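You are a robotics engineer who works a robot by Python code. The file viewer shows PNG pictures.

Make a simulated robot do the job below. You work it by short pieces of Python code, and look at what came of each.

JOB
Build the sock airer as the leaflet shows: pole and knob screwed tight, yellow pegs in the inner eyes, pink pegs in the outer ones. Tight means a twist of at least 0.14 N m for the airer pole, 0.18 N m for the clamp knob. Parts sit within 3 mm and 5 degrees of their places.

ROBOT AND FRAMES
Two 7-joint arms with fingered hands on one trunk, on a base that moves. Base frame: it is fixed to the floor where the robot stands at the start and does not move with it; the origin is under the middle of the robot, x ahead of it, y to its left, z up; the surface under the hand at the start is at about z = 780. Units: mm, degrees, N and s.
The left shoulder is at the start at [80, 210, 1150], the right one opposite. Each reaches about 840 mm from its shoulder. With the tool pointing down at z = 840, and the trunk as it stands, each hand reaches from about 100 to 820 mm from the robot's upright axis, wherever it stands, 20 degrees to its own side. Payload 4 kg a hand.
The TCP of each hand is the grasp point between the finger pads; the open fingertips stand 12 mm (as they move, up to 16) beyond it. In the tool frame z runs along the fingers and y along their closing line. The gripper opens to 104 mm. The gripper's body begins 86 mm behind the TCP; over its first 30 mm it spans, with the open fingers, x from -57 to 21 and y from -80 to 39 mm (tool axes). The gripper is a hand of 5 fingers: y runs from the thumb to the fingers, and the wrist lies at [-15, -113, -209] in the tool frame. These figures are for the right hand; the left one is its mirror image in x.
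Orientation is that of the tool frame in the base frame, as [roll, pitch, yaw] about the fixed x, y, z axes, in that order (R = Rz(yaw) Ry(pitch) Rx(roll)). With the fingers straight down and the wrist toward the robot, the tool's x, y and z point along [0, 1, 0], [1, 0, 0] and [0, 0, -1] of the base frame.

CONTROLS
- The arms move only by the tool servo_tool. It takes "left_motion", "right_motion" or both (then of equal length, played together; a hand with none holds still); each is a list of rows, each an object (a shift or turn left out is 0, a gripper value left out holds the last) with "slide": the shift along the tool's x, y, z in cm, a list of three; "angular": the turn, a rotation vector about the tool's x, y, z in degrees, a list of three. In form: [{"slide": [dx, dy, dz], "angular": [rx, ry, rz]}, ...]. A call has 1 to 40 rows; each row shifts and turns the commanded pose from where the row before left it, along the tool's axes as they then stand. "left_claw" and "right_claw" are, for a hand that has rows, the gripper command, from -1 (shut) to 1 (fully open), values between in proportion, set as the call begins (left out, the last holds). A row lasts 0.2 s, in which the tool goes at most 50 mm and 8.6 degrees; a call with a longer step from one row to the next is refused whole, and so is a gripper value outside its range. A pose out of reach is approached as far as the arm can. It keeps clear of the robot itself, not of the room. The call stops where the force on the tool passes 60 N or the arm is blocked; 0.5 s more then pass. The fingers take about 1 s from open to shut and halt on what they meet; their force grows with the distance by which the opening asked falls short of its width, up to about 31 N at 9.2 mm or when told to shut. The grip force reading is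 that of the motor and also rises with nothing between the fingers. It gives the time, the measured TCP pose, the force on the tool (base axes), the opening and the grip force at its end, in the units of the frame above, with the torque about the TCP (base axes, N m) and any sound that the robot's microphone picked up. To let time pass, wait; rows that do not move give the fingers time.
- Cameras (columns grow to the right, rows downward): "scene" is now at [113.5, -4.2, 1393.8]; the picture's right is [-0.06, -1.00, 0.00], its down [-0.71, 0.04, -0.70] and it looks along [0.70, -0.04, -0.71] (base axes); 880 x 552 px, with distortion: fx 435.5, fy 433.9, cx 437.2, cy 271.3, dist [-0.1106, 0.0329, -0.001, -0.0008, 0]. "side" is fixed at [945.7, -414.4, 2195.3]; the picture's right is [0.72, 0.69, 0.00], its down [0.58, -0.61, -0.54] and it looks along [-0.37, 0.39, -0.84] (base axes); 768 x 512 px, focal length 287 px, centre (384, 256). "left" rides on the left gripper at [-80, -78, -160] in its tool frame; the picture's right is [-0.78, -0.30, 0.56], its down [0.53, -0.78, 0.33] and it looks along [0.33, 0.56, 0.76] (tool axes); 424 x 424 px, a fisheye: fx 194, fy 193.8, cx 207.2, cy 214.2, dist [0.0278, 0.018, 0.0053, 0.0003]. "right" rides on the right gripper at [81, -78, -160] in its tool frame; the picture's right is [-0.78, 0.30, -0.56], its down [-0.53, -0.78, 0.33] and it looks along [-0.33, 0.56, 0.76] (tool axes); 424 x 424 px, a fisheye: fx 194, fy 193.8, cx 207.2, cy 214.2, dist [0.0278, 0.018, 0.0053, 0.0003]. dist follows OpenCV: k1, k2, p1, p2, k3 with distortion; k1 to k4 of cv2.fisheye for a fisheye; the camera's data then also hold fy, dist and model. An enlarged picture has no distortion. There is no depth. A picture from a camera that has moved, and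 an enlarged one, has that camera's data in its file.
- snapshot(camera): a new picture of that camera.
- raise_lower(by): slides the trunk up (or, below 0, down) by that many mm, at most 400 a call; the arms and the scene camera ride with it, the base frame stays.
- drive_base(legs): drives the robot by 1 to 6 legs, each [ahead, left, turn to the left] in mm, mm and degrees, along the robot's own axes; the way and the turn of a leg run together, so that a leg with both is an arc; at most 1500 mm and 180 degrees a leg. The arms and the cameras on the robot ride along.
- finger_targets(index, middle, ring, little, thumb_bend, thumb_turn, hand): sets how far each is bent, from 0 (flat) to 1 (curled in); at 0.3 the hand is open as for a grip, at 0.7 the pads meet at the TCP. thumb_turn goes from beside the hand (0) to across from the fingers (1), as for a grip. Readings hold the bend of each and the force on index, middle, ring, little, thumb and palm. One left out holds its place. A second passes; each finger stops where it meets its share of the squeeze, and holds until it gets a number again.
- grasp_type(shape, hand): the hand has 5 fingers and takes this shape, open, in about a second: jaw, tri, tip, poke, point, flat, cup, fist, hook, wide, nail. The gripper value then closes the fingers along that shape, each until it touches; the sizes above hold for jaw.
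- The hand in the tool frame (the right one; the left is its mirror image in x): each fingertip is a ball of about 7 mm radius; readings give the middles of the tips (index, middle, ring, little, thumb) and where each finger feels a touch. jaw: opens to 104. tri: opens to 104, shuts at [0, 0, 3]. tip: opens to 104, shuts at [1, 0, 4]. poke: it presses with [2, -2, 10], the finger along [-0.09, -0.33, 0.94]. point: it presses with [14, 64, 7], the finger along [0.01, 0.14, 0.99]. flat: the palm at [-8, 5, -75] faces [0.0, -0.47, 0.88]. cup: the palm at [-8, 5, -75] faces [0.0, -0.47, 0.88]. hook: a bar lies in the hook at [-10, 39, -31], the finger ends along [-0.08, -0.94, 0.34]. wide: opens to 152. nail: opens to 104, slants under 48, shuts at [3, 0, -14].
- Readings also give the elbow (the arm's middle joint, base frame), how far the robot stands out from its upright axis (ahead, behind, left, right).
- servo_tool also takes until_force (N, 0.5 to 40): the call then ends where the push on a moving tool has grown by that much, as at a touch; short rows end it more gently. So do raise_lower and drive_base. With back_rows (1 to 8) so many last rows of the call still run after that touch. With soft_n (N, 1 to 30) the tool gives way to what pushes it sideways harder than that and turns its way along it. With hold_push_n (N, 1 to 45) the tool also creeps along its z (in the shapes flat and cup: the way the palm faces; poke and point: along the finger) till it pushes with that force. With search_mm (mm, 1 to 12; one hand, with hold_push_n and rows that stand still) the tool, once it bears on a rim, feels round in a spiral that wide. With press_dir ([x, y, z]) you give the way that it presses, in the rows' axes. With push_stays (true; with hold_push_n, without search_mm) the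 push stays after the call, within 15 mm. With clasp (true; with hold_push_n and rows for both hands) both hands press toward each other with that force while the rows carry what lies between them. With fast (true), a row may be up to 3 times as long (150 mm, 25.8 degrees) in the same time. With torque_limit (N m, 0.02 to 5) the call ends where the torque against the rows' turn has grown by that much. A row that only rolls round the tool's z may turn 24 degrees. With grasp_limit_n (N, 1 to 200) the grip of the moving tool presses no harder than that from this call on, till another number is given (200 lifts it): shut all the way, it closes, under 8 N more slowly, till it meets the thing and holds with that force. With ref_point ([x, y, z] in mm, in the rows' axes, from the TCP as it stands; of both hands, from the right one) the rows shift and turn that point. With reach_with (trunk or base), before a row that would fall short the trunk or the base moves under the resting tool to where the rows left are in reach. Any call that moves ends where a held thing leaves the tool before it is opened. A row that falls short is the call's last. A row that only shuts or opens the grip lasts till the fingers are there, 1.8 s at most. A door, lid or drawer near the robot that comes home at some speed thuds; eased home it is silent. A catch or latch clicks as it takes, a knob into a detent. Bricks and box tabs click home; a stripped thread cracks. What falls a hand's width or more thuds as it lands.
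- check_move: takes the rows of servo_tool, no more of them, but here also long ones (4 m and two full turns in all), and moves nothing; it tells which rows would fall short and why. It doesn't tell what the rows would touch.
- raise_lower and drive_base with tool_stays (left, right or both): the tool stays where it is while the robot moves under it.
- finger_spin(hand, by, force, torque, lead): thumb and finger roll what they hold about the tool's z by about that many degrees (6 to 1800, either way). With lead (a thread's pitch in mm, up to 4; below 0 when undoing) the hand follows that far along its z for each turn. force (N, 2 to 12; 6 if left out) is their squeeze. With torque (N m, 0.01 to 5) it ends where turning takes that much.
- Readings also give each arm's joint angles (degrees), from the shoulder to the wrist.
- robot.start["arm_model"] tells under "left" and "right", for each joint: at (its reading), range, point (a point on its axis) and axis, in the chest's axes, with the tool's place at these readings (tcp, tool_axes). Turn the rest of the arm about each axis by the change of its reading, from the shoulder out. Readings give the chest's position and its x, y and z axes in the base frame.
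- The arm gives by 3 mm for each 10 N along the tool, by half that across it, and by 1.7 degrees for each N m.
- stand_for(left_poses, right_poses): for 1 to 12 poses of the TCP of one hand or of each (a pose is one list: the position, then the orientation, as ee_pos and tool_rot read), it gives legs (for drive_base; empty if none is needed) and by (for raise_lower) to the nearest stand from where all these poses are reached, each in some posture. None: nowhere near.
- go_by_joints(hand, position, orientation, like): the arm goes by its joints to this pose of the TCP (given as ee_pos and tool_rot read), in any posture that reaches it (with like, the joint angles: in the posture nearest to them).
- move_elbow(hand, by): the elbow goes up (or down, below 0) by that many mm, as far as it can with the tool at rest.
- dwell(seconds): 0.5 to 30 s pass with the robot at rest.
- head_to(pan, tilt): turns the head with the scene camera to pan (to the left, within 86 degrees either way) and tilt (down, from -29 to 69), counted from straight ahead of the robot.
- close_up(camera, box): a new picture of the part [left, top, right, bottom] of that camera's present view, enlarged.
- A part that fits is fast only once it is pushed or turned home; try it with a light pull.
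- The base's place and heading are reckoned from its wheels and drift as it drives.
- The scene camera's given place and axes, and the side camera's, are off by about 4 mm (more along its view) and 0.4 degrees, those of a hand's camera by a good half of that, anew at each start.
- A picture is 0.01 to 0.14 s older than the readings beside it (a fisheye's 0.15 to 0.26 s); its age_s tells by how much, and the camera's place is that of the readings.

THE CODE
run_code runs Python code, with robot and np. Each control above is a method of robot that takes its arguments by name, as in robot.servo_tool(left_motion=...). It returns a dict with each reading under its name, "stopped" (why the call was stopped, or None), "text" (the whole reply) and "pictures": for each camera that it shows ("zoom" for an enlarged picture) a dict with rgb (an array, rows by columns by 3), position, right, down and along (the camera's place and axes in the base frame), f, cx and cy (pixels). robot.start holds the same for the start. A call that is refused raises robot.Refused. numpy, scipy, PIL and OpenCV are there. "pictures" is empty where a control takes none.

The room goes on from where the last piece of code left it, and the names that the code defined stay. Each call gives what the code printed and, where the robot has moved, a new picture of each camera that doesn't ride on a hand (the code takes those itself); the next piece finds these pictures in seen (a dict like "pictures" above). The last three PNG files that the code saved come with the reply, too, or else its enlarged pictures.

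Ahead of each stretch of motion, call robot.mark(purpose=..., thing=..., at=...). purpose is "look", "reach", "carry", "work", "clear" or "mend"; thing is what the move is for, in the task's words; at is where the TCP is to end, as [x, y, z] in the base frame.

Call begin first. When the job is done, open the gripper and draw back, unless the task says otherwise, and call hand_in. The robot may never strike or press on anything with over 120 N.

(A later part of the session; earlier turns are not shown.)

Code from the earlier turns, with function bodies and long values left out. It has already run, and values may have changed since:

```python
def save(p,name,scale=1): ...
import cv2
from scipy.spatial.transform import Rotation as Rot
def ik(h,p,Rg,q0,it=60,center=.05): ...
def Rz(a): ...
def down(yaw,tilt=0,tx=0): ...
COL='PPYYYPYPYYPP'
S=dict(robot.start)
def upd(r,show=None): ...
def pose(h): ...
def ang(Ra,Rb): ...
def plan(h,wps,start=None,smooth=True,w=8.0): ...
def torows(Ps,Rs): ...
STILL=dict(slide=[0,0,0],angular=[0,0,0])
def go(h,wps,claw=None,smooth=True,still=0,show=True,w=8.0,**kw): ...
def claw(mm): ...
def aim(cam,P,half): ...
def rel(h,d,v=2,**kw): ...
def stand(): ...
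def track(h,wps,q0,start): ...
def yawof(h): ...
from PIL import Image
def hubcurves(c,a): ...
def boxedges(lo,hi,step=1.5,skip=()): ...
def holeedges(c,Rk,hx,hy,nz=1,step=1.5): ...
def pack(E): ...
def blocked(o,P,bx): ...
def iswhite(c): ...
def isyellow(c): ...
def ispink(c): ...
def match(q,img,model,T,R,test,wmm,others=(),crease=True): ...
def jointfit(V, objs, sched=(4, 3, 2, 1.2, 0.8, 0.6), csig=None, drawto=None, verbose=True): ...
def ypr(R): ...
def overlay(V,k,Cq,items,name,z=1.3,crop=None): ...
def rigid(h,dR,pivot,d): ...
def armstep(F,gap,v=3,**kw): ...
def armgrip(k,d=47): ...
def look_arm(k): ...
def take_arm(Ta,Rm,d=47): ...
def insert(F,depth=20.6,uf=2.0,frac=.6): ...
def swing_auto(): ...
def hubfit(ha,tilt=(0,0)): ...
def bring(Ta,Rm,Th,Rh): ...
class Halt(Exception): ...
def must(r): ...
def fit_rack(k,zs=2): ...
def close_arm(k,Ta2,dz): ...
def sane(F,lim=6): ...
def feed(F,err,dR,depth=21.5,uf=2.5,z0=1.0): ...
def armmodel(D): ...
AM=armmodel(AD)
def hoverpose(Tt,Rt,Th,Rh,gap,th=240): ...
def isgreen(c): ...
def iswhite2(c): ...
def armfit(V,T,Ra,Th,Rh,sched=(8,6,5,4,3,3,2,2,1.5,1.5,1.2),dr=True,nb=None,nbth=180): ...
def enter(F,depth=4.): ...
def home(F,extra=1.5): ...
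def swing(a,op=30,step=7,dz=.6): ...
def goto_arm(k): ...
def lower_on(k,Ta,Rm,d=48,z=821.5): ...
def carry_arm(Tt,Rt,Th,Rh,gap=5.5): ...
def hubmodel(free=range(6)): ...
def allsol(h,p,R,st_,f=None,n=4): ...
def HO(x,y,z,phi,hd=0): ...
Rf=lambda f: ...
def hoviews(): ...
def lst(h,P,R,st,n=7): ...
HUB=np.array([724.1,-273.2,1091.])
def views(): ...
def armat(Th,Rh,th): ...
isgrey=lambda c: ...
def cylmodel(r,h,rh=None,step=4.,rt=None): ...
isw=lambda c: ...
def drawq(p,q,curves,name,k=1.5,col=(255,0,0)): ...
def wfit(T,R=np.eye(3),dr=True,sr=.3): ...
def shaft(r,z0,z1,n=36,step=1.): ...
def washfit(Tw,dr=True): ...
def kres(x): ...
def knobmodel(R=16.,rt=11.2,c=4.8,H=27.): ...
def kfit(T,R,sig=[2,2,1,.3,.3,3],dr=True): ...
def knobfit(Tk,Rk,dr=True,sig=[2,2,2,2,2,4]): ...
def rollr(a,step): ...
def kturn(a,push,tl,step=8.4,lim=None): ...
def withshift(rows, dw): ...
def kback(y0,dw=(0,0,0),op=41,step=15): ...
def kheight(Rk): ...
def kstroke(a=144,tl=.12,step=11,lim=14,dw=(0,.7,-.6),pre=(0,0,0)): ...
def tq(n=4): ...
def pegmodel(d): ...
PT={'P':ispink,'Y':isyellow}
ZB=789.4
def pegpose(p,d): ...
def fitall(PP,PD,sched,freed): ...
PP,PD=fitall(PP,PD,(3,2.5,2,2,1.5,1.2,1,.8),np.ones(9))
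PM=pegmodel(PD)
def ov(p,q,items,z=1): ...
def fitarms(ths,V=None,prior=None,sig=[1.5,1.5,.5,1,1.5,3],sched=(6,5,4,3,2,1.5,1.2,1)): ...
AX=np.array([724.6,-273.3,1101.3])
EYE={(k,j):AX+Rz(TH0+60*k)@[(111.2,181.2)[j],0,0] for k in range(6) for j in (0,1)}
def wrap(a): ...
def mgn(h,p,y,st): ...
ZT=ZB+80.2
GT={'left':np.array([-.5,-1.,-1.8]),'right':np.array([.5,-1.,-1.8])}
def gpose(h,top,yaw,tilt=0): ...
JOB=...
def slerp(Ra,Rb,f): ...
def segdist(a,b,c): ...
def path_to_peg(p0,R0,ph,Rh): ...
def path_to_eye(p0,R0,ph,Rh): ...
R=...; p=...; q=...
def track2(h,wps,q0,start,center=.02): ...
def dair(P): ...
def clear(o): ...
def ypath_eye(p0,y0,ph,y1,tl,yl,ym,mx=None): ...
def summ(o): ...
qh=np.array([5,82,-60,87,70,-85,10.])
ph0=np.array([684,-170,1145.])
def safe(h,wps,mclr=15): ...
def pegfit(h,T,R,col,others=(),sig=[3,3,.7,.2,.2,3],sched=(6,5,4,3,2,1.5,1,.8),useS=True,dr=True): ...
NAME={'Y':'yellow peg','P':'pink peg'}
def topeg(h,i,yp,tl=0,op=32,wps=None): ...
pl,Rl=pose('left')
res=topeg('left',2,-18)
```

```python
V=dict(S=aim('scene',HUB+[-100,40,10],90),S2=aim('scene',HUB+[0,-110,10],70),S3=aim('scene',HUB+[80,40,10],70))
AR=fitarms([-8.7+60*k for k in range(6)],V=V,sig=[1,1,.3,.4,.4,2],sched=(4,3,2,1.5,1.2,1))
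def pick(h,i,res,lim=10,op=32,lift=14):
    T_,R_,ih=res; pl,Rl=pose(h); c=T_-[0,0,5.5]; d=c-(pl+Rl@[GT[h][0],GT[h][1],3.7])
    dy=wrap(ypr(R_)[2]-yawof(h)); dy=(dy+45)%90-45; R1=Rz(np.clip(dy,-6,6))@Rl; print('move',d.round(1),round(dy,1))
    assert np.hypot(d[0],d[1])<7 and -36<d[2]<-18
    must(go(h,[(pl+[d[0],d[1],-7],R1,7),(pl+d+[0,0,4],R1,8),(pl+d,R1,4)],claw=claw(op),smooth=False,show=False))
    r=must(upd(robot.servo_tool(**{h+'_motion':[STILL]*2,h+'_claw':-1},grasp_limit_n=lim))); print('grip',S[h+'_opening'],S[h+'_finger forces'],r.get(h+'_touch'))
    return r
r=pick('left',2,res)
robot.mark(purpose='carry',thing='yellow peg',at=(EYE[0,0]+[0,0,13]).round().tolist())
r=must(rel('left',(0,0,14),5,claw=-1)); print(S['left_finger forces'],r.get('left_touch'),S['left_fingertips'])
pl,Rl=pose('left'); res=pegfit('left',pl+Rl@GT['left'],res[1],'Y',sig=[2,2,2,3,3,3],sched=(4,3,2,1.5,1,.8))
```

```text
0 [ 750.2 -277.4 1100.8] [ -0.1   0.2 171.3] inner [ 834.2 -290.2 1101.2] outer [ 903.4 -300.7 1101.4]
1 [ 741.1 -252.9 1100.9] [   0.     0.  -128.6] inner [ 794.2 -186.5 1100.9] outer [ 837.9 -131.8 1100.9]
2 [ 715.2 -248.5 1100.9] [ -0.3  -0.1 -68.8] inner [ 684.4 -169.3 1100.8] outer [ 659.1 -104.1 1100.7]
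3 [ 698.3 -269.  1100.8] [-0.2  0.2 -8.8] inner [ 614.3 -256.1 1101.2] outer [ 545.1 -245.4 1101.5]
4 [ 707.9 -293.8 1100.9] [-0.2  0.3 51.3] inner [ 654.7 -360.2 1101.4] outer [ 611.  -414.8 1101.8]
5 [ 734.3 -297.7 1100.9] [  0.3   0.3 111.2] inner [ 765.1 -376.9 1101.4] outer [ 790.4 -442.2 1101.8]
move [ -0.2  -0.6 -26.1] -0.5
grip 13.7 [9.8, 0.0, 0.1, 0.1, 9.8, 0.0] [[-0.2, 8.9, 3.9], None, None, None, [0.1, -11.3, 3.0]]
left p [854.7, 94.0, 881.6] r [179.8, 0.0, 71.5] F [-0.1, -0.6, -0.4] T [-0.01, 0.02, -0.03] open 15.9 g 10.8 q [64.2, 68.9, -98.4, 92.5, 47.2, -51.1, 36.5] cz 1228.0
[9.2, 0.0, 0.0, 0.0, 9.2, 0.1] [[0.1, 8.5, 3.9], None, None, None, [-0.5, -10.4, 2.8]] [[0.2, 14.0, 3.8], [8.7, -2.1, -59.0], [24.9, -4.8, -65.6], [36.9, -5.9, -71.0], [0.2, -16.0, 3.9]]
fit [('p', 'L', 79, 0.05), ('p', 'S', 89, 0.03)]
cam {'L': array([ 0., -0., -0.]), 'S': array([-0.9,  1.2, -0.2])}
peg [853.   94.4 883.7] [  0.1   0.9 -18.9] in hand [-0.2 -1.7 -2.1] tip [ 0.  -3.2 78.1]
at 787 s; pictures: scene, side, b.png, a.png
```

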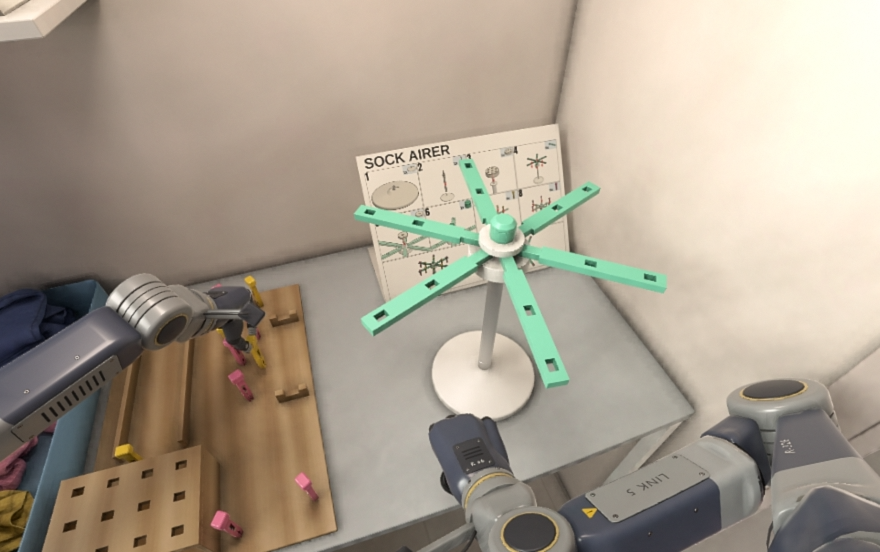

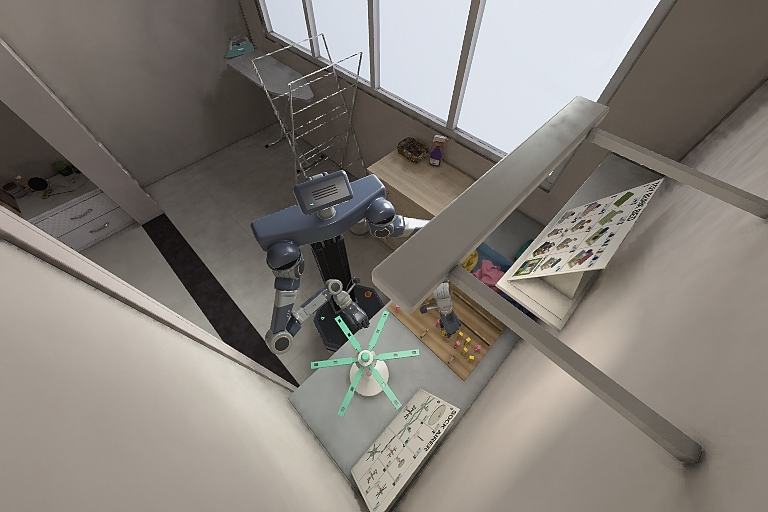

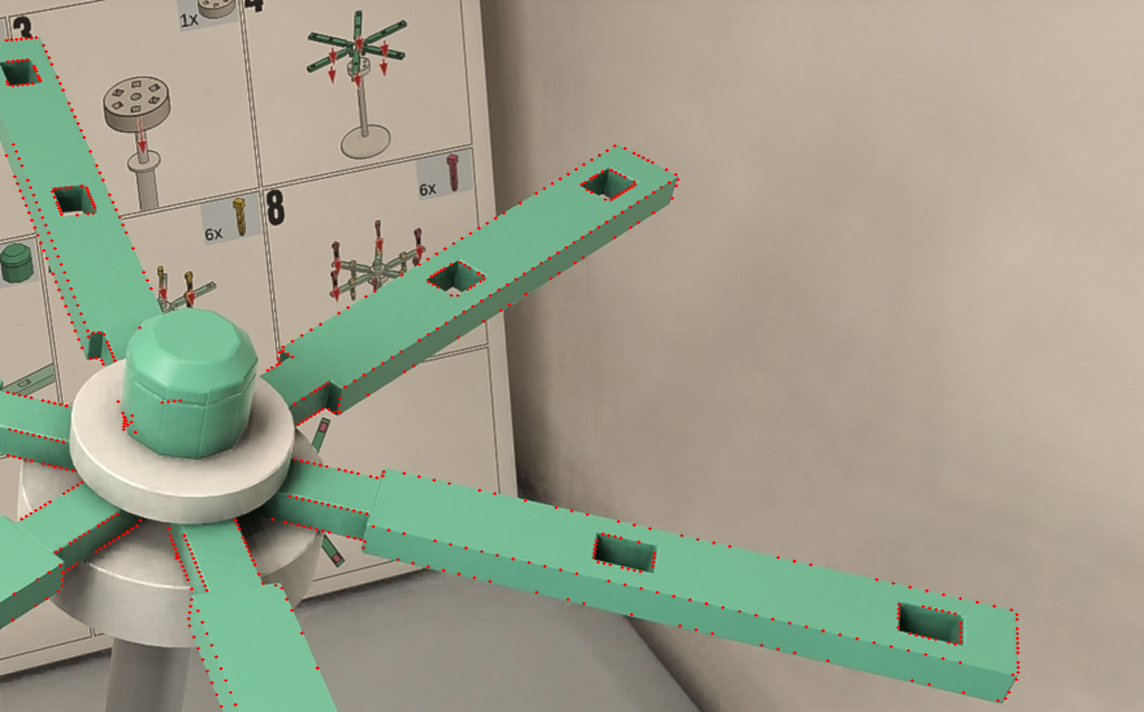

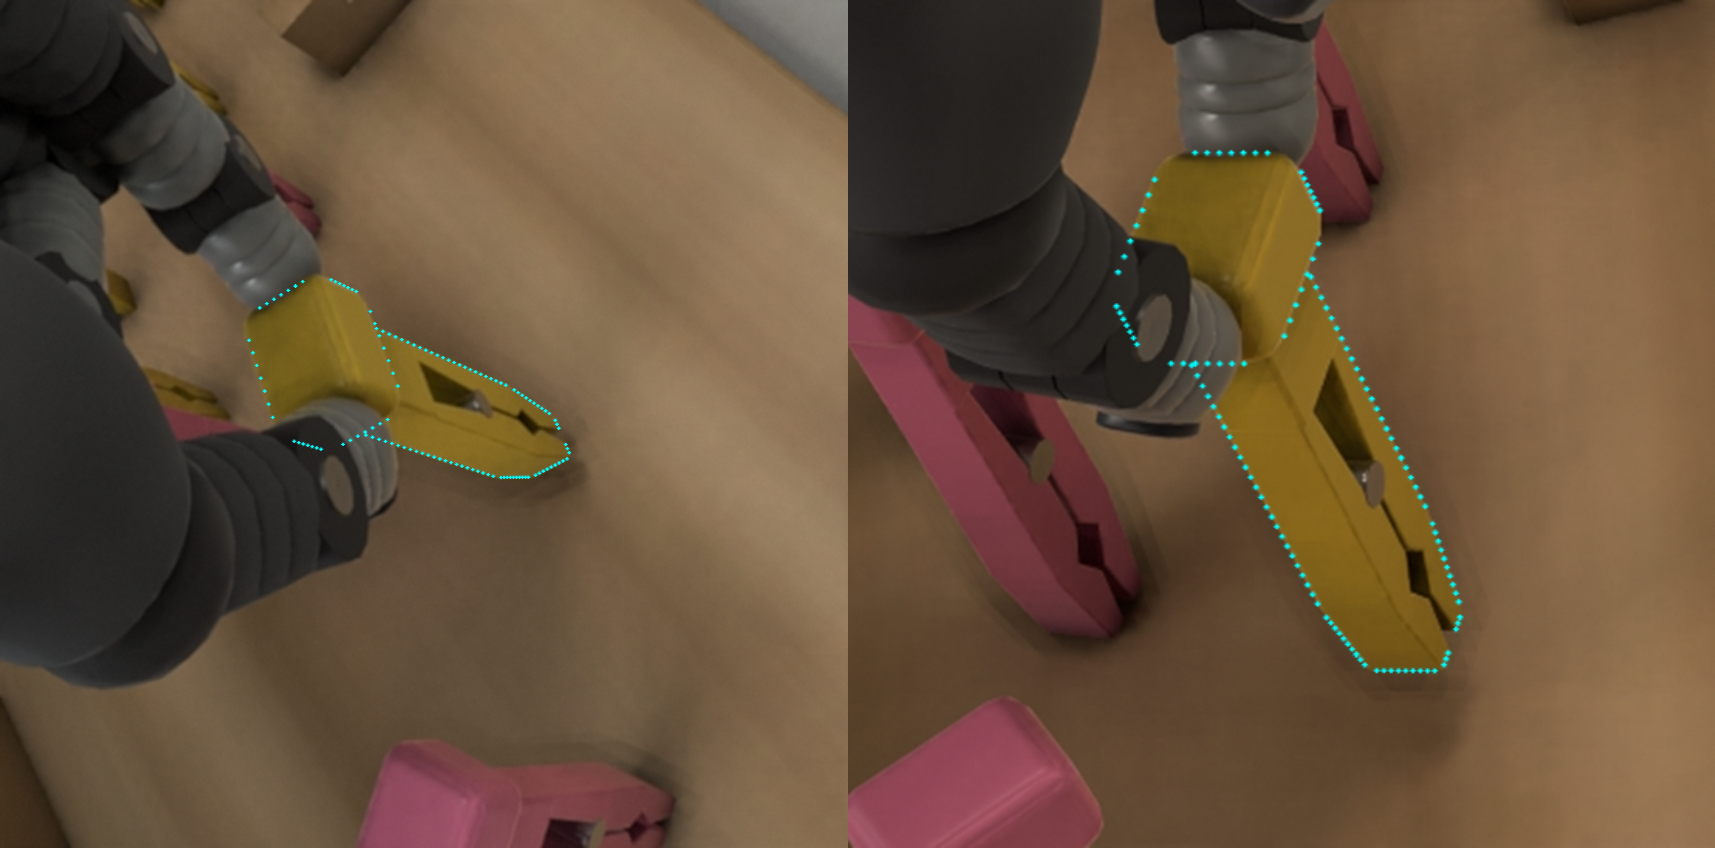

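```python
def eyeof(A,j): return A[0]+A[1]@[(-85,-155)[j],0,0]
def align(Ra,Rp):
    return min((Ra,Ra@Rz(180)),key=lambda R:ang(R,Rp))
def eyefit(h,key,col,T,R,sig=[2,2,2,2,2,3],sched=(5,4,3,2,1.5,1.2,1,.8),useS=True,dr=True,cam=3.):
    k=h[0].upper(); A=AR[key[0]]; e=eyeof(A,key[1]); mid=(T+e)/2
    V={k:aim(h,mid,62),k+'2':aim(h,e,36)}
    if useS: V['S']=aim('scene',mid,44); V['S2']=aim('scene',e+[0,0,8],22)
    objs=dict(p=dict(model=PM,T=np.array(T,float),R=R,test=PT[col],sig=sig,crease=False),a=dict(model=AM,T=A[0],R=A[1],test=isgreen,sig=[.6,.6,.5,.3,.3,.4]))
    O,Cq,cov=jointfit(V,objs,sched=sched,csig={k:cam,'S':.6},verbose=dr)
    Tp,Rp=O['p']; e=eyeof(O['a'],key[1]); Ra=align(O['a'][1],Rp); tip=Tp+Rp@[0,0,-80.2]; err=Ra.T@(tip-e)
    u=Rp[:,2]; at=Ra.T@(tip+u*max(0,-err[2])/u[2]-e)
    print('tip-eye (long,short,up)',err.round(2),'at eye level',at[:2].round(2),'peg rel',ypr(Ra.T@Rp),'head gap',round(err[2]+66.2,1),'sd',np.sqrt(np.diag(cov)[:3]).round(2))
    if dr:
        it=[(PM,Tp,Rp),(AM,*O['a'])]; ims=[ov(V[k+'2'],Cq[k+'2'],it,1.6)]
        if useS: ims.append(cv2.resize(ov(V['S2'],Cq['S2'],it,1)[:,160:720],None,fx=678/548,fy=678/548))
        hh=min(a.shape[0] for a in ims); Image.fromarray(np.concatenate([a[:hh] for a in ims],1)).save('a.png')
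    return dict(O=O,Cq=Cq,V=V,tip=tip,e=e,Ra=Ra,err=err,at=at,T=Tp,R=Rp,key=key,col=col,h=h)
def toeye(h,key,col,res,ye,f1=.4,f2=.8,gap=8,lifted=14,wps=None):
    pl,Rl=pose(h); T_,R_,ih=res; Rt_=Rl.T@R_; A=AR[key[0]]; y0=yawof(h)
    Rn=min((A[1]@Rt_.T,A[1]@Rz(180)@Rt_.T),key=lambda R:abs(wrap(np.degrees(np.arctan2(R[1,1],R[0,1]))-ye)))
    ph=eyeof(A,key[1])+[0,0,80.2+gap]-Rn@ih; dy=ye-y0
    if wps is None:
        m=np.array([pl[0]+(ph[0]-pl[0])*.45,-15,1195.]); z=1236 if segdist(m,ph,AX)<50 else 1210; m[2]=z-15; u=(m-ph)*[1,1,0]; u/=np.linalg.norm(u); top=pl+[0,0,108-lifted]
        wps=[(pl+[0,0,32-lifted],Rl,14),(top,Rl,30),(.6*top+.4*m,Rz(dy*f1)@Rl,42),(m,Rz(dy*f2)@Rl,42),(np.array([ph[0],ph[1],z])+u*28,Rn,42),(ph+[0,0,12],Rn,20),(ph,Rn,7)]
    else: wps=wps(pl,Rl,ph,Rn)
    safe(h,wps)
    robot.mark(purpose='carry',thing=NAME[col],at=(ph-[0,0,66+gap]).round().tolist())
    r=must(go(h,wps,claw=-1,still=1)); print('elbow',S[h+'_elbow'],S[h+'_finger forces'])
    pl,Rl=pose(h); return eyefit(h,key,col,pl+Rl@ih,Rl@Rt_)
E0=toeye('left',(0,0),'Y',res,-9)
```

```text
sim n25 m17 e0 clr81 q[-18, 98, -59, 39, 37, -94, 53] elb[647, 0, 1259]
left p [835.3, -291.2, 1188.1] r [178.6, 0.2, 81.6] F [1.3, 0.4, 0.4] T [-0.01, -0.02, 0.02] open 16.0 g 10.0 q [-14.5, 106.2, -82.5, 40.7, 61.3, -87.9, 59.2] cz 1227.5
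elbow [647.5, 23.8, 1307.5] [9.0, 0.1, 0.0, 0.0, 8.9, 0.1]
fit [('p', 'L', 60, 0.07), ('p', 'L2', 74, 0.07), ('p', 'S', 93, 0.04), ('p', 'S2', 51, 0.03), ('a', 'L', 105, 0.08), ('a', 'L2', 83, 0.07), ('a', 'S', 133, 0.1), ('a', 'S2', 114, 0.1)]
cam {'L': array([ 0.4, -1.4,  0.8]), 'L2': array([ 0.6, -1.3,  0.5]), 'S': array([-0.1,  0. , -0.2]), 'S2': array([-0.1,  0. , -0.2])}
tip-eye (long,short,up) [ 1.3 -2.   7.9] at eye level [ 1.3 -2. ] peg rel [-0.3 -0.4  0.7] head gap 74.1 sd [0.5 0.4 0.4]
at 792 s; pictures: scene, side, a.png
```

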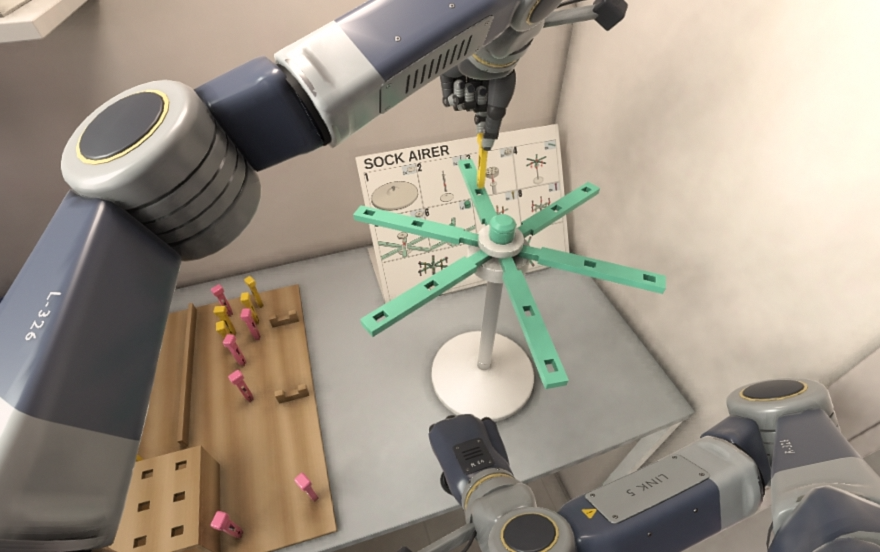

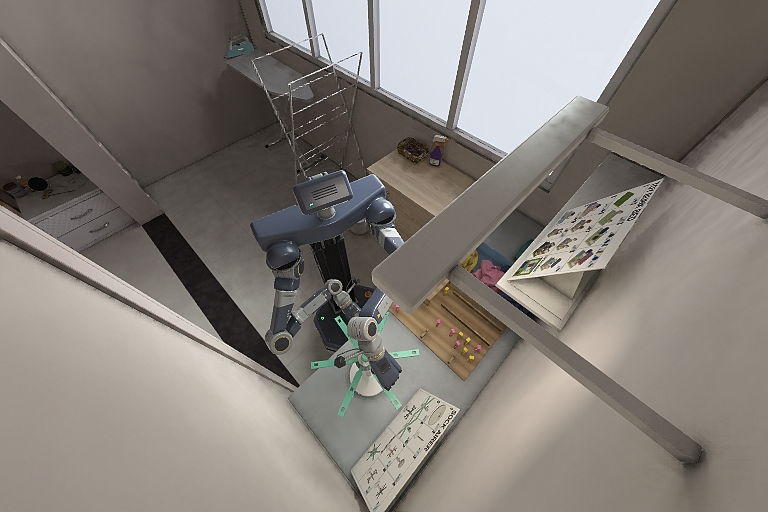

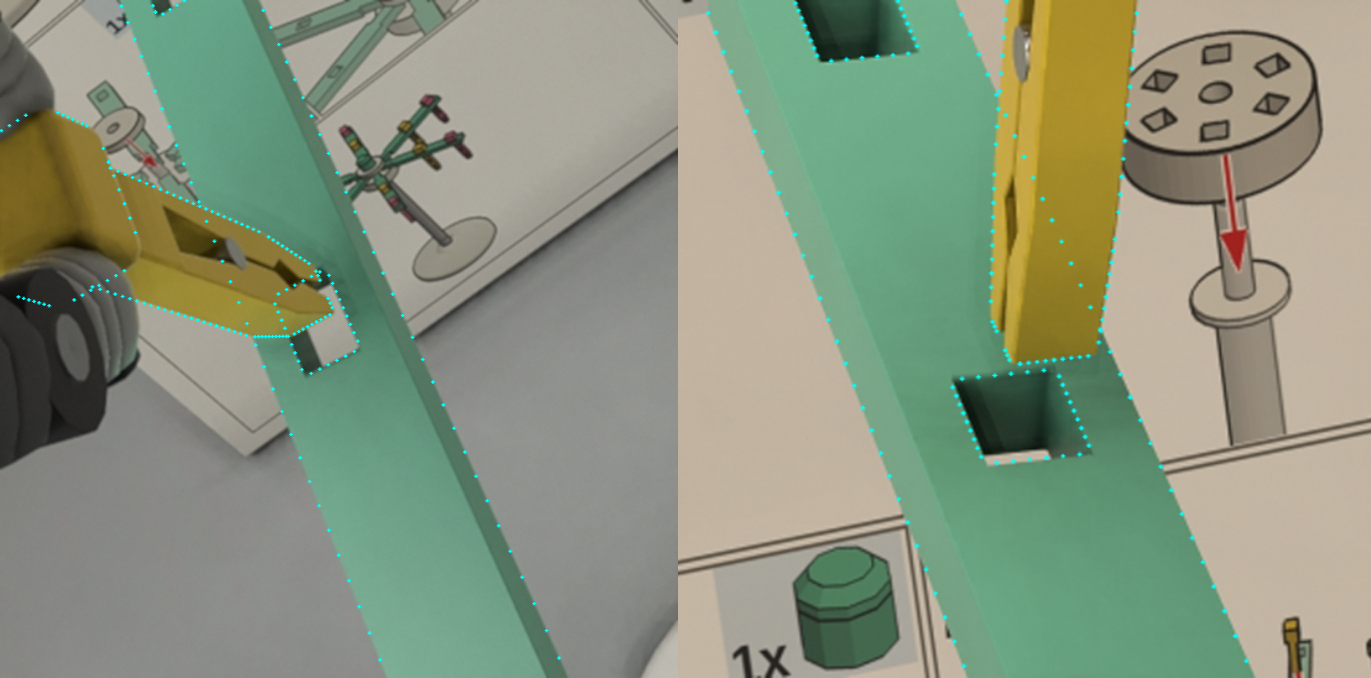

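```python
def corrpose(E,z):
    h=E['h']; dR=E['Ra']@E['R'].T; dR=Rot.from_rotvec(Rot.from_matrix(dR).as_rotvec()*.85).as_matrix()
    d=E['Ra']@[-E['err'][0],-E['err'][1],z-E['err'][2]]; p1,R1=rigid(h,dR,E['tip'],d); return p1,R1,dR,d
def after(E,p0,R0,**kw):
    p,R=pose(E['h']); dR=R@R0.T; return eyefit(E['h'],E['key'],E['col'],p+dR@(E['T']-p0),dR@E['R'],**kw)
p0,R0=pose('left'); p1,R1,dR,d=corrpose(E0,3.5); u=E0['Ra'][:,2]
r=go('left',[(p1,R1,2),(p1-u*9,None,1.5),(p1-u*26,None,2.5)],claw=-1,until_force=2,smooth=False,w=1.5)
print(S['left_finger forces'],r.get('left_touch'))
E1=after(E0,p0,R0)
```

```text
left p [834.0, -289.9, 1158.2] r [179.0, -0.4, 81.1] F [0.4, 0.1, 0.3] T [0.0, -0.06, 0.04] open 16.3 g 9.5 q [-12.7, 103.2, -83.8, 44.6, 60.9, -86.3, 61.6] cz 1231.3
[9.9, 0.0, 0.0, 0.0, 9.2, 0.1] [[-0.5, 9.4, 4.0], None, None, None, [0.1, -9.8, 2.6]]
fit [('p', 'L', 37, 0.05), ('p', 'L2', 49, 0.06), ('p', 'S', 54, 0.06), ('p', 'S2', 42, 0.05), ('a', 'L', 121, 0.1), ('a', 'L2', 67, 0.13), ('a', 'S', 136, 0.09), ('a', 'S2', 109, 0.13)]
cam {'L': array([ 0.9, -1.7,  0.6]), 'L2': array([ 1.2, -1.5,  0.2]), 'S': array([-0. ,  0.1, -0.1]), 'S2': array([ 0. ,  0. , -0.1])}
tip-eye (long,short,up) [  0.1   0.3 -20.9] at eye level [0.1 0.1] peg rel [0.4 0.1 0.8] head gap 45.2 sd [0.5 0.4 0.4]
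at 796 s; pictures: scene, side, a.png
```

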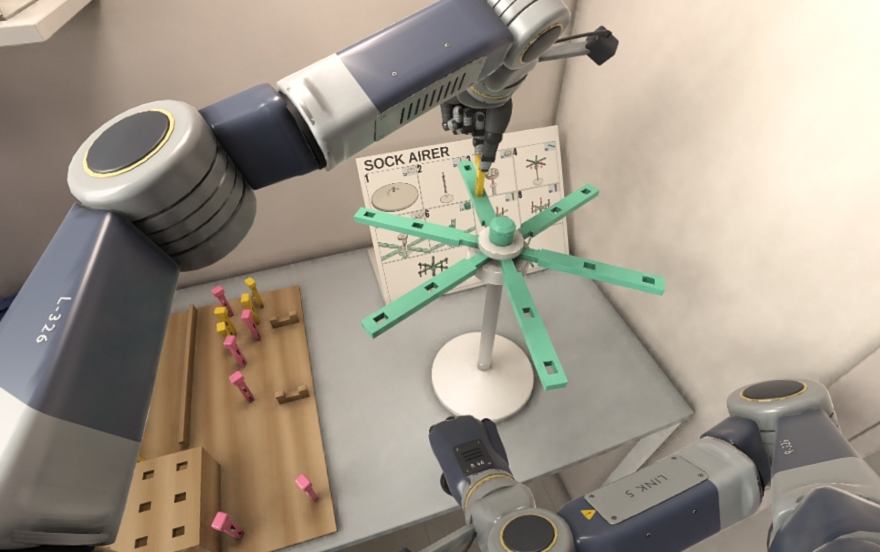

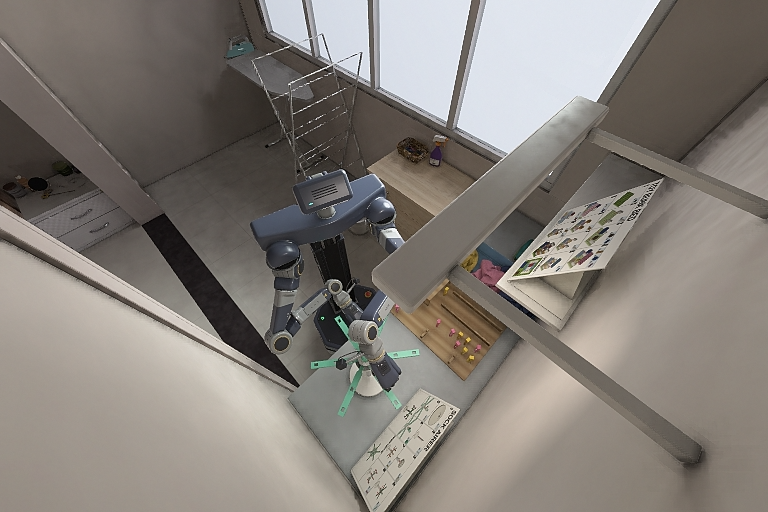

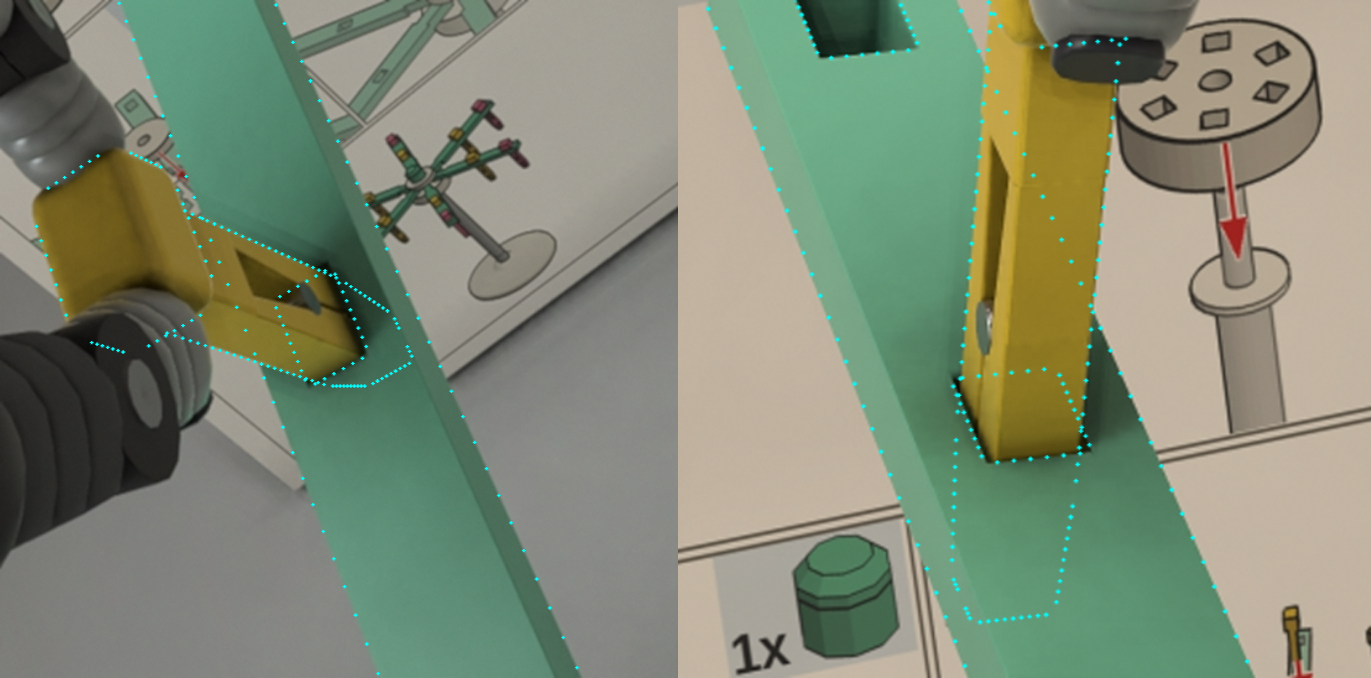

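```python
p0,R0=pose('left'); u=E1['Ra'][:,2]
r=go('left',[(p0-u*39,None,5),(p0-u*48,None,1.2)],claw=-1,until_force=2.5,smooth=False)
print(S['left_finger forces'],r.get('left_touch'),[v for k,v in r.items() if 'sound' in k],(p0-pose('left')[0]).round(1))
E2=after(E1,p0,R0)
save(aim('right',EYE[0,0],30),'b.png',1.5)
```

```text
STOPPED: stopped in row 16 (left hand): the force on the tool changed by as much as was asked; the commanded pose now lies on the row's line, as far along as the tool got
left p [835.0, -288.3, 1112.8] r [179.0, -0.4, 81.1] F [-0.3, 0.1, 1.0] T [0.0, -0.02, 0.01] open 14.3 g 10.3 q [-11.1, 99.4, -86.3, 48.1, 59.8, -83.2, 65.3] cz 1227.4
[9.4, 0.1, 0.0, 0.1, 9.2, 0.0] [[0.4, 10.1, 4.9], None, None, None, [-0.5, -9.6, 2.4]] [] [-1.  -1.6 45.4]
fit [('p', 'L', 38, 0.04), ('p', 'L2', 57, 0.06), ('p', 'S', 49, 0.07), ('p', 'S2', 18, 0.04), ('a', 'L', 104, 0.09), ('a', 'L2', 43, 0.15), ('a', 'S', 110, 0.09), ('a', 'S2', 78, 0.13)]
cam {'L': array([-1.2, -2.1, -0. ]), 'L2': array([-1. , -2. , -0.2]), 'S': array([0.1, 0.2, 0. ]), 'S2': array([0.1, 0.1, 0.1])}
tip-eye (long,short,up) [ -1.    0.3 -65.7] at eye level [0.  0.3] peg rel [-0.   0.9 -0.1] head gap 0.5 sd [0.5 0.4 0.4]
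at 800 s; pictures: scene, side, a.png, b.png
```

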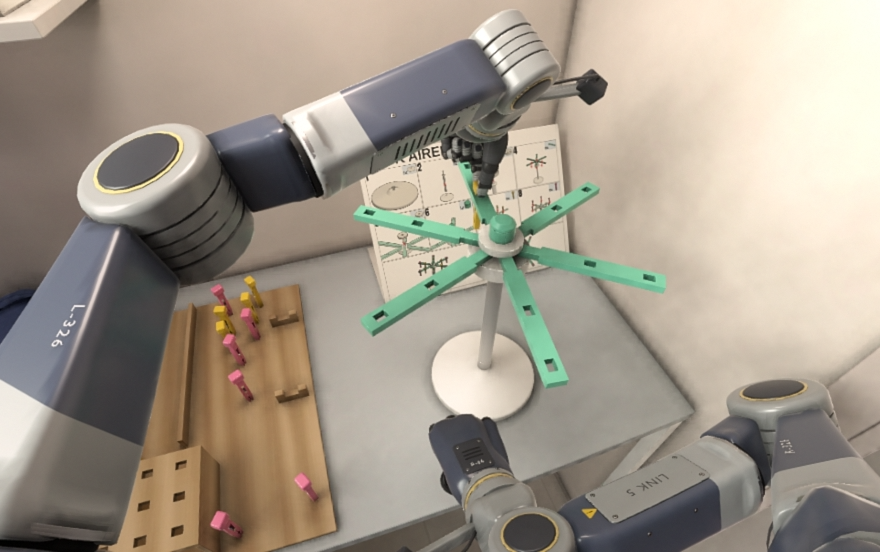

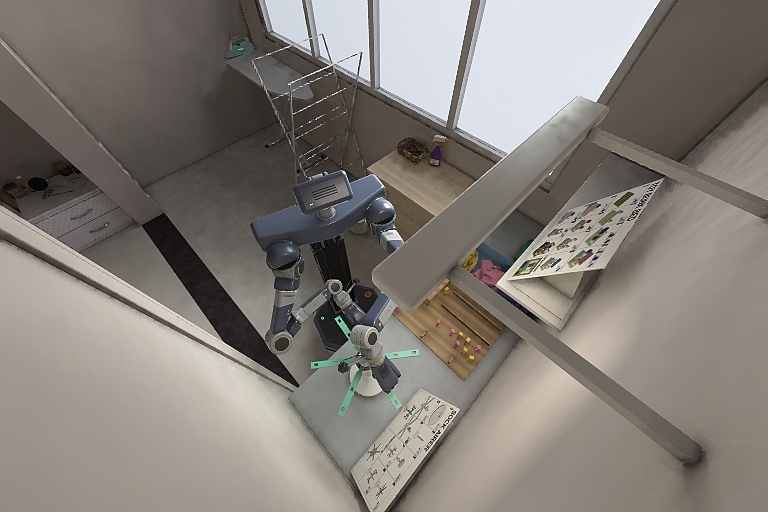

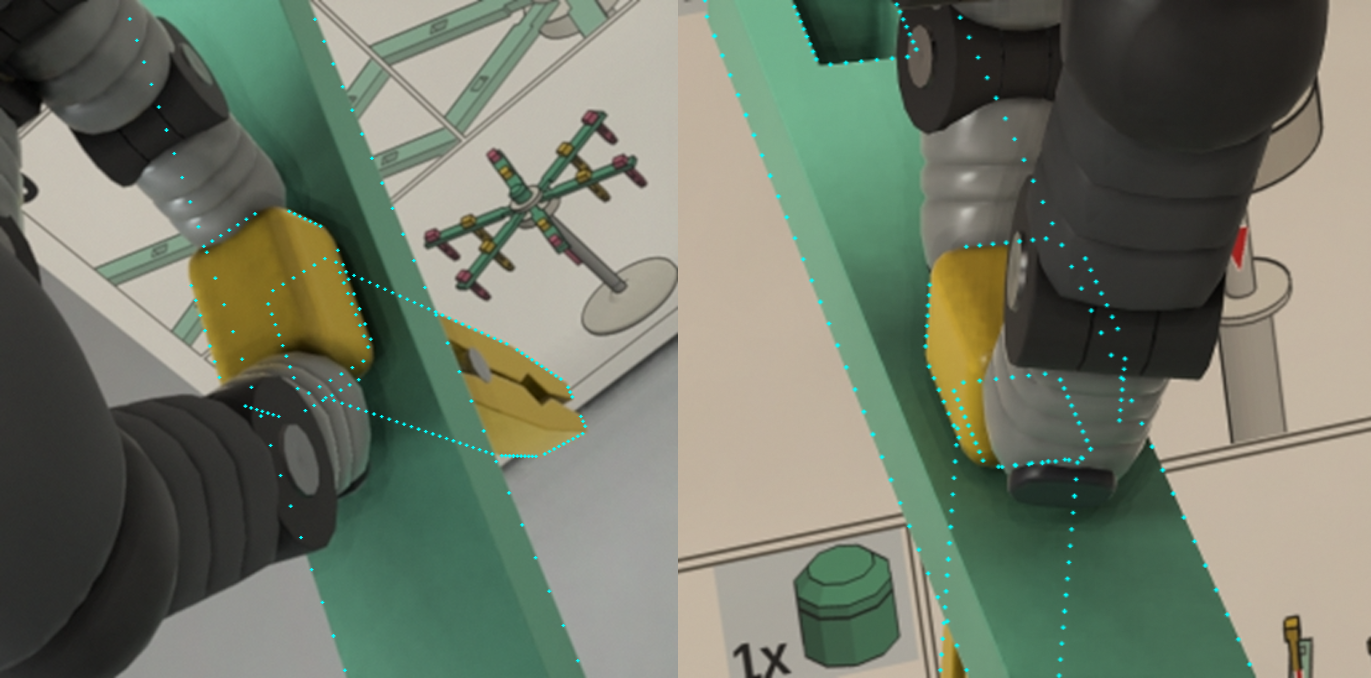

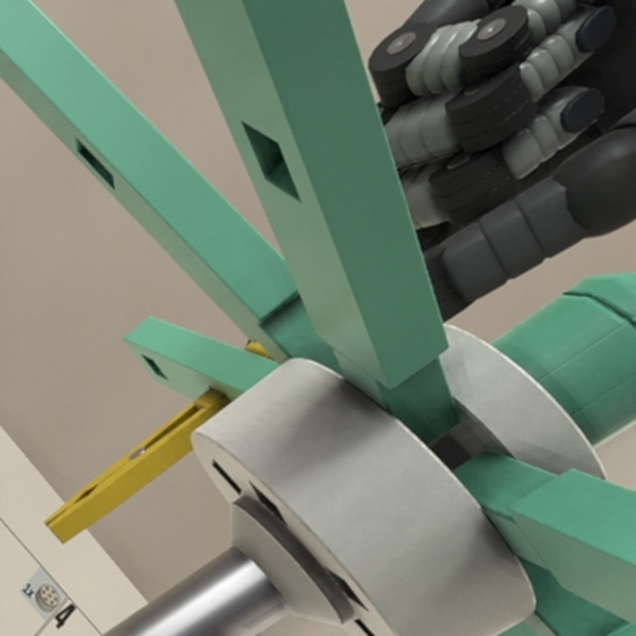

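```python
def release(h,col,op):
    pl,Rl=pose(h); robot.mark(purpose='clear',thing=NAME[col],at=(pl+[0,0,30]).round().tolist())
    must(go(h,[(pl+[0,0,.3],None,1),(pl+[0,0,1],None,1),(pl+[0,0,6],None,5),(pl+[0,0,26],None,11)],claw=claw(op),smooth=False,show=False))
def seated(key,col,extra=()):
    A=AR[key[0]]; e=eyeof(A,key[1]); V=dict(S=aim('scene',e-[0,0,20],36),S2=aim('scene',e,18))
    objs=dict(p=dict(model=PM,T=e+A[1]@[0,0,14],R=A[1],test=PT[col],sig=[.5,.7,2,2,2,3],crease=False),a=dict(model=AM,T=A[0],R=A[1],test=isgreen,sig=[.6,.6,.3,.3,.3,.6]))
    O,Cq,cov=jointfit(V,objs,sched=(3,2,1.5,1,.8),csig={'S':.3},verbose=False); Ra=O['a'][1]
    print('seated',key,(Ra.T@(O['p'][0]-eyeof(O['a'],key[1]))-[0,0,14]).round(1),ypr(Ra.T@O['p'][1]),'eye moved',(eyeof(O['a'],key[1])-e).round(1)); return O,V,Cq
release('left','Y',29)
res=topeg('left',3,-87.9,op=25)
O,V,Cq=seated((0,0),'Y'); Image.fromarray(ov(V['S'],Cq['S'],[(PM,*O['p'])])).save('b.png')
```

```text
sim n22 m23 e0 clr125 q[39, 65, -46, 33, 78, -89, -89] elb[626, 268, 1089]
left p [917.1, 144.1, 891.8] r [179.9, -0.1, 2.2] F [-0.2, -0.6, 0.1] T [-0.03, -0.03, -0.02] open 25.2 g 0.1 q [42.7, 70.3, -67.3, 33.7, 97.8, -83.0, -88.4] cz 1226.0
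elbow [627.7, 292.1, 1113.0] [[-0.1, 18.8, 3.7], [8.4, -3.7, -47.3], [24.9, -6.7, -54.6], [34.5, -8.0, -62.1], [-0.2, -21.5, 3.7]]
fit [('p', 'L', 63, 0.07), ('p', 'S', 34, 0.04)]
cam {'L': array([-0.,  0.,  0.]), 'S': array([ 0.2, -1.1, -0.1])}
peg [915.2 145.5 869.5] [-0.  -0.   1.9] in hand [-1.9 -1.5 22.3] tip [ -2.1  -1.6 102.5]
seated (0, 0) [-0.1 -0.4  0. ] [ 0.2  0.1 -0.2] eye moved [0.  0.1 0. ]
at 807 s; pictures: scene, side, a.png, b.png
```

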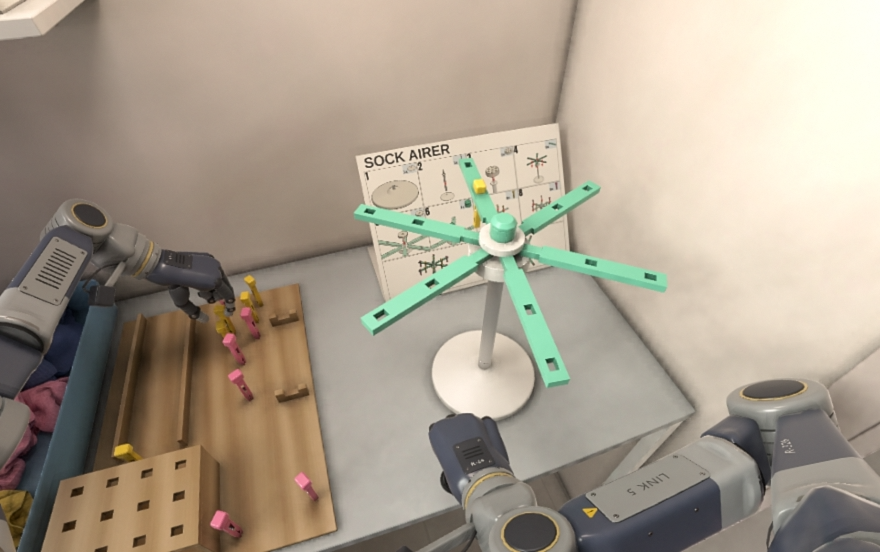

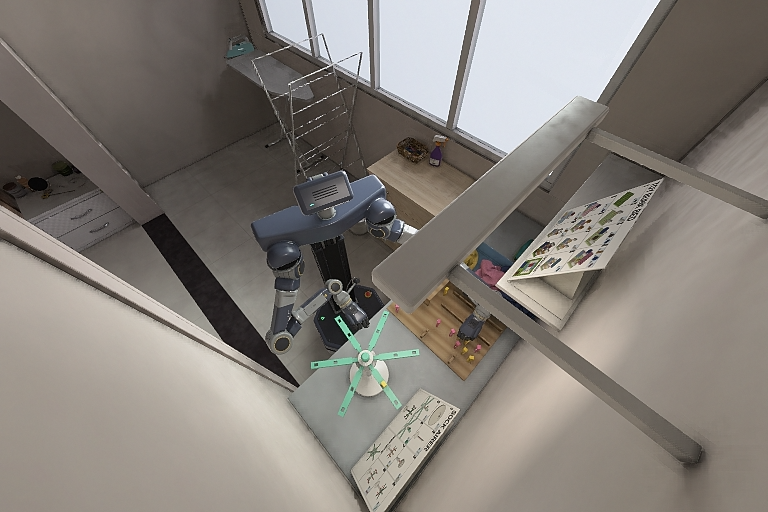

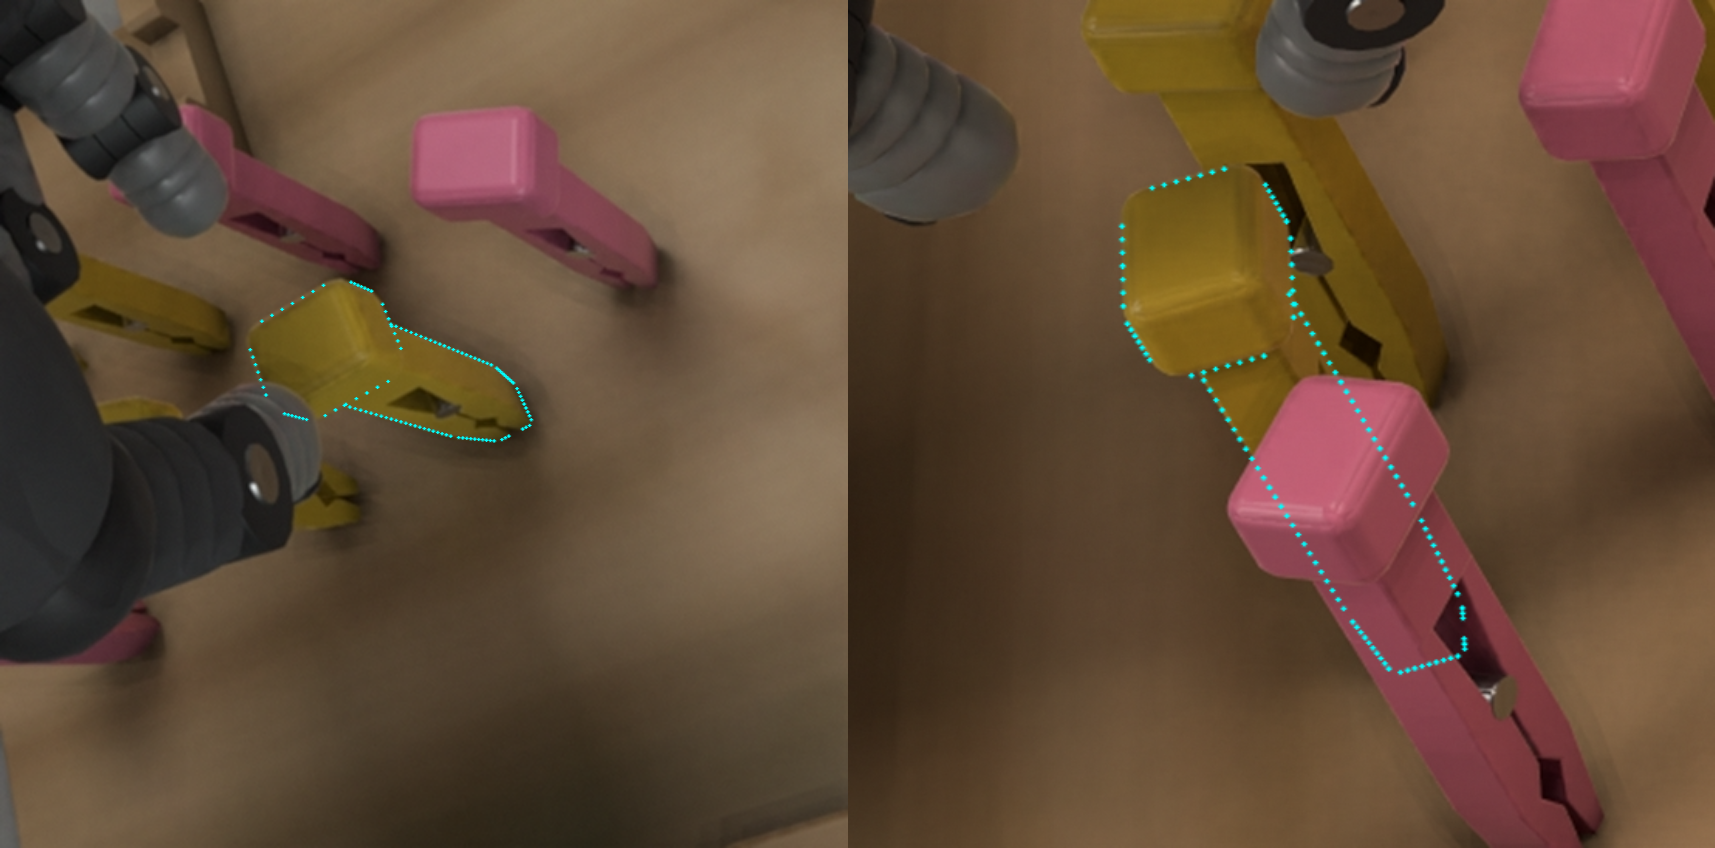

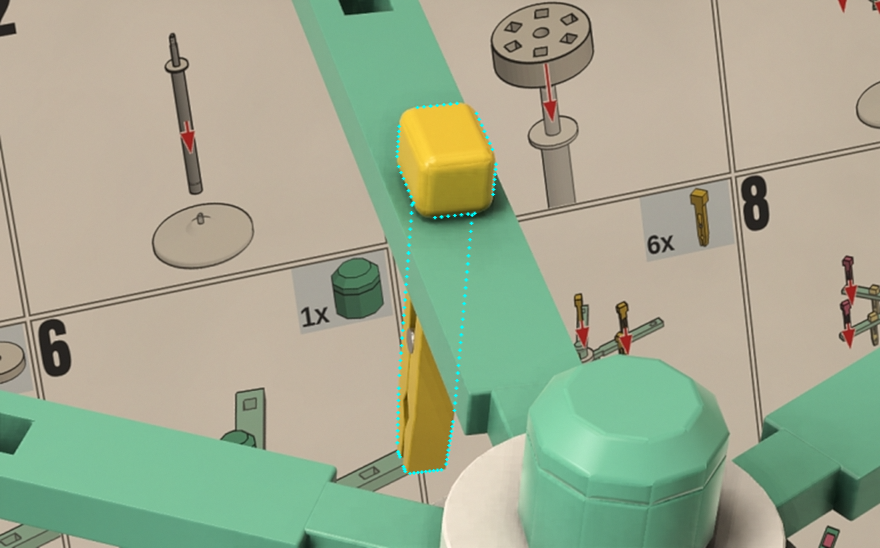

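```python
def take(h,i,res,op):
    r=pick(h,i,res,op=op); f=S[h+'_finger forces']; t=r.get(h+'_touch')
    if not(t and t[0] and t[4] and f[0]>3 and f[4]>3): raise Halt('grip')
    pl,Rl=pose(h); res2=pegfit(h,res[0],res[1],COL[i],sig=[2,2,1,2,2,3],sched=(4,3,2,1.5,1,.8))
    ih=res2[2]; R_=res2[1]; top=Rl@(ih-[0,0,3.7])
    if R_[2,2]<np.cos(np.radians(5)) or top[2]<3.3 or abs((Rl.T@(res2[0]-R_[:,2]*5.5-pl))[0])>3.5: raise Halt('peg sits badly')
    return res2
res2=take('left',3,res,25)
E0=toeye('left',(3,0),'Y',res2,-99,lifted=0)
```

```text
move [ -1.4   0.4 -24.1] -0.3
grip 12.3 [9.3, 0.0, 0.0, 0.0, 9.2, 0.0] [[-1.6, 8.4, 4.1], None, None, None, [-0.6, -6.8, 2.4]]
fit [('p', 'L', 62, 0.04), ('p', 'S', 19, 0.07)]
cam {'L': array([ 0.,  0., -0.]), 'S': array([-0.7, -0.1, -0.6])}
peg [914.3 144.8 869.8] [2.2 0.4 1.6] in hand [-0.4  0.  -0.3] tip [-1.2 -3.1 79.9]
sim n28 m15 e0 clr140 q[4, 91, -54, 84, 89, -86, -4] elb[686, 104, 1219]
left p [615.9, -255.6, 1188.9] r [177.5, -0.3, -8.7] F [0.6, -0.3, 0.1] T [-0.01, -0.02, -0.03] open 10.7 g 10.0 q [10.0, 101.5, -67.5, 84.2, 103.1, -73.6, -4.8] cz 1226.9
elbow [683.8, 140.7, 1278.8] [9.1, 0.0, 0.0, 0.0, 9.1, 0.1]
fit [('p', 'L', 71, 0.05), ('p', 'L2', 76, 0.05), ('p', 'S', 96, 0.02), ('p', 'S2', 49, 0.02), ('a', 'L', 80, 0.06), ('a', 'L2', 89, 0.08), ('a', 'S', 115, 0.13), ('a', 'S2', 61, 0.11)]
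cam {'L': array([ 0.2, -0.4,  0.6]), 'L2': array([ 0.3, -0.5,  0.7]), 'S': array([-0. ,  0.1, -0.1]), 'S2': array([ 0.,  0., -0.])}
tip-eye (long,short,up) [ 2.5 -2.4  9.4] at eye level [ 2.5 -2.4] peg rel [-1.2 -0.1 -0.6] head gap 75.6 sd [0.6 0.6 0.6]
at 816 s; pictures: scene, side, a.png
```

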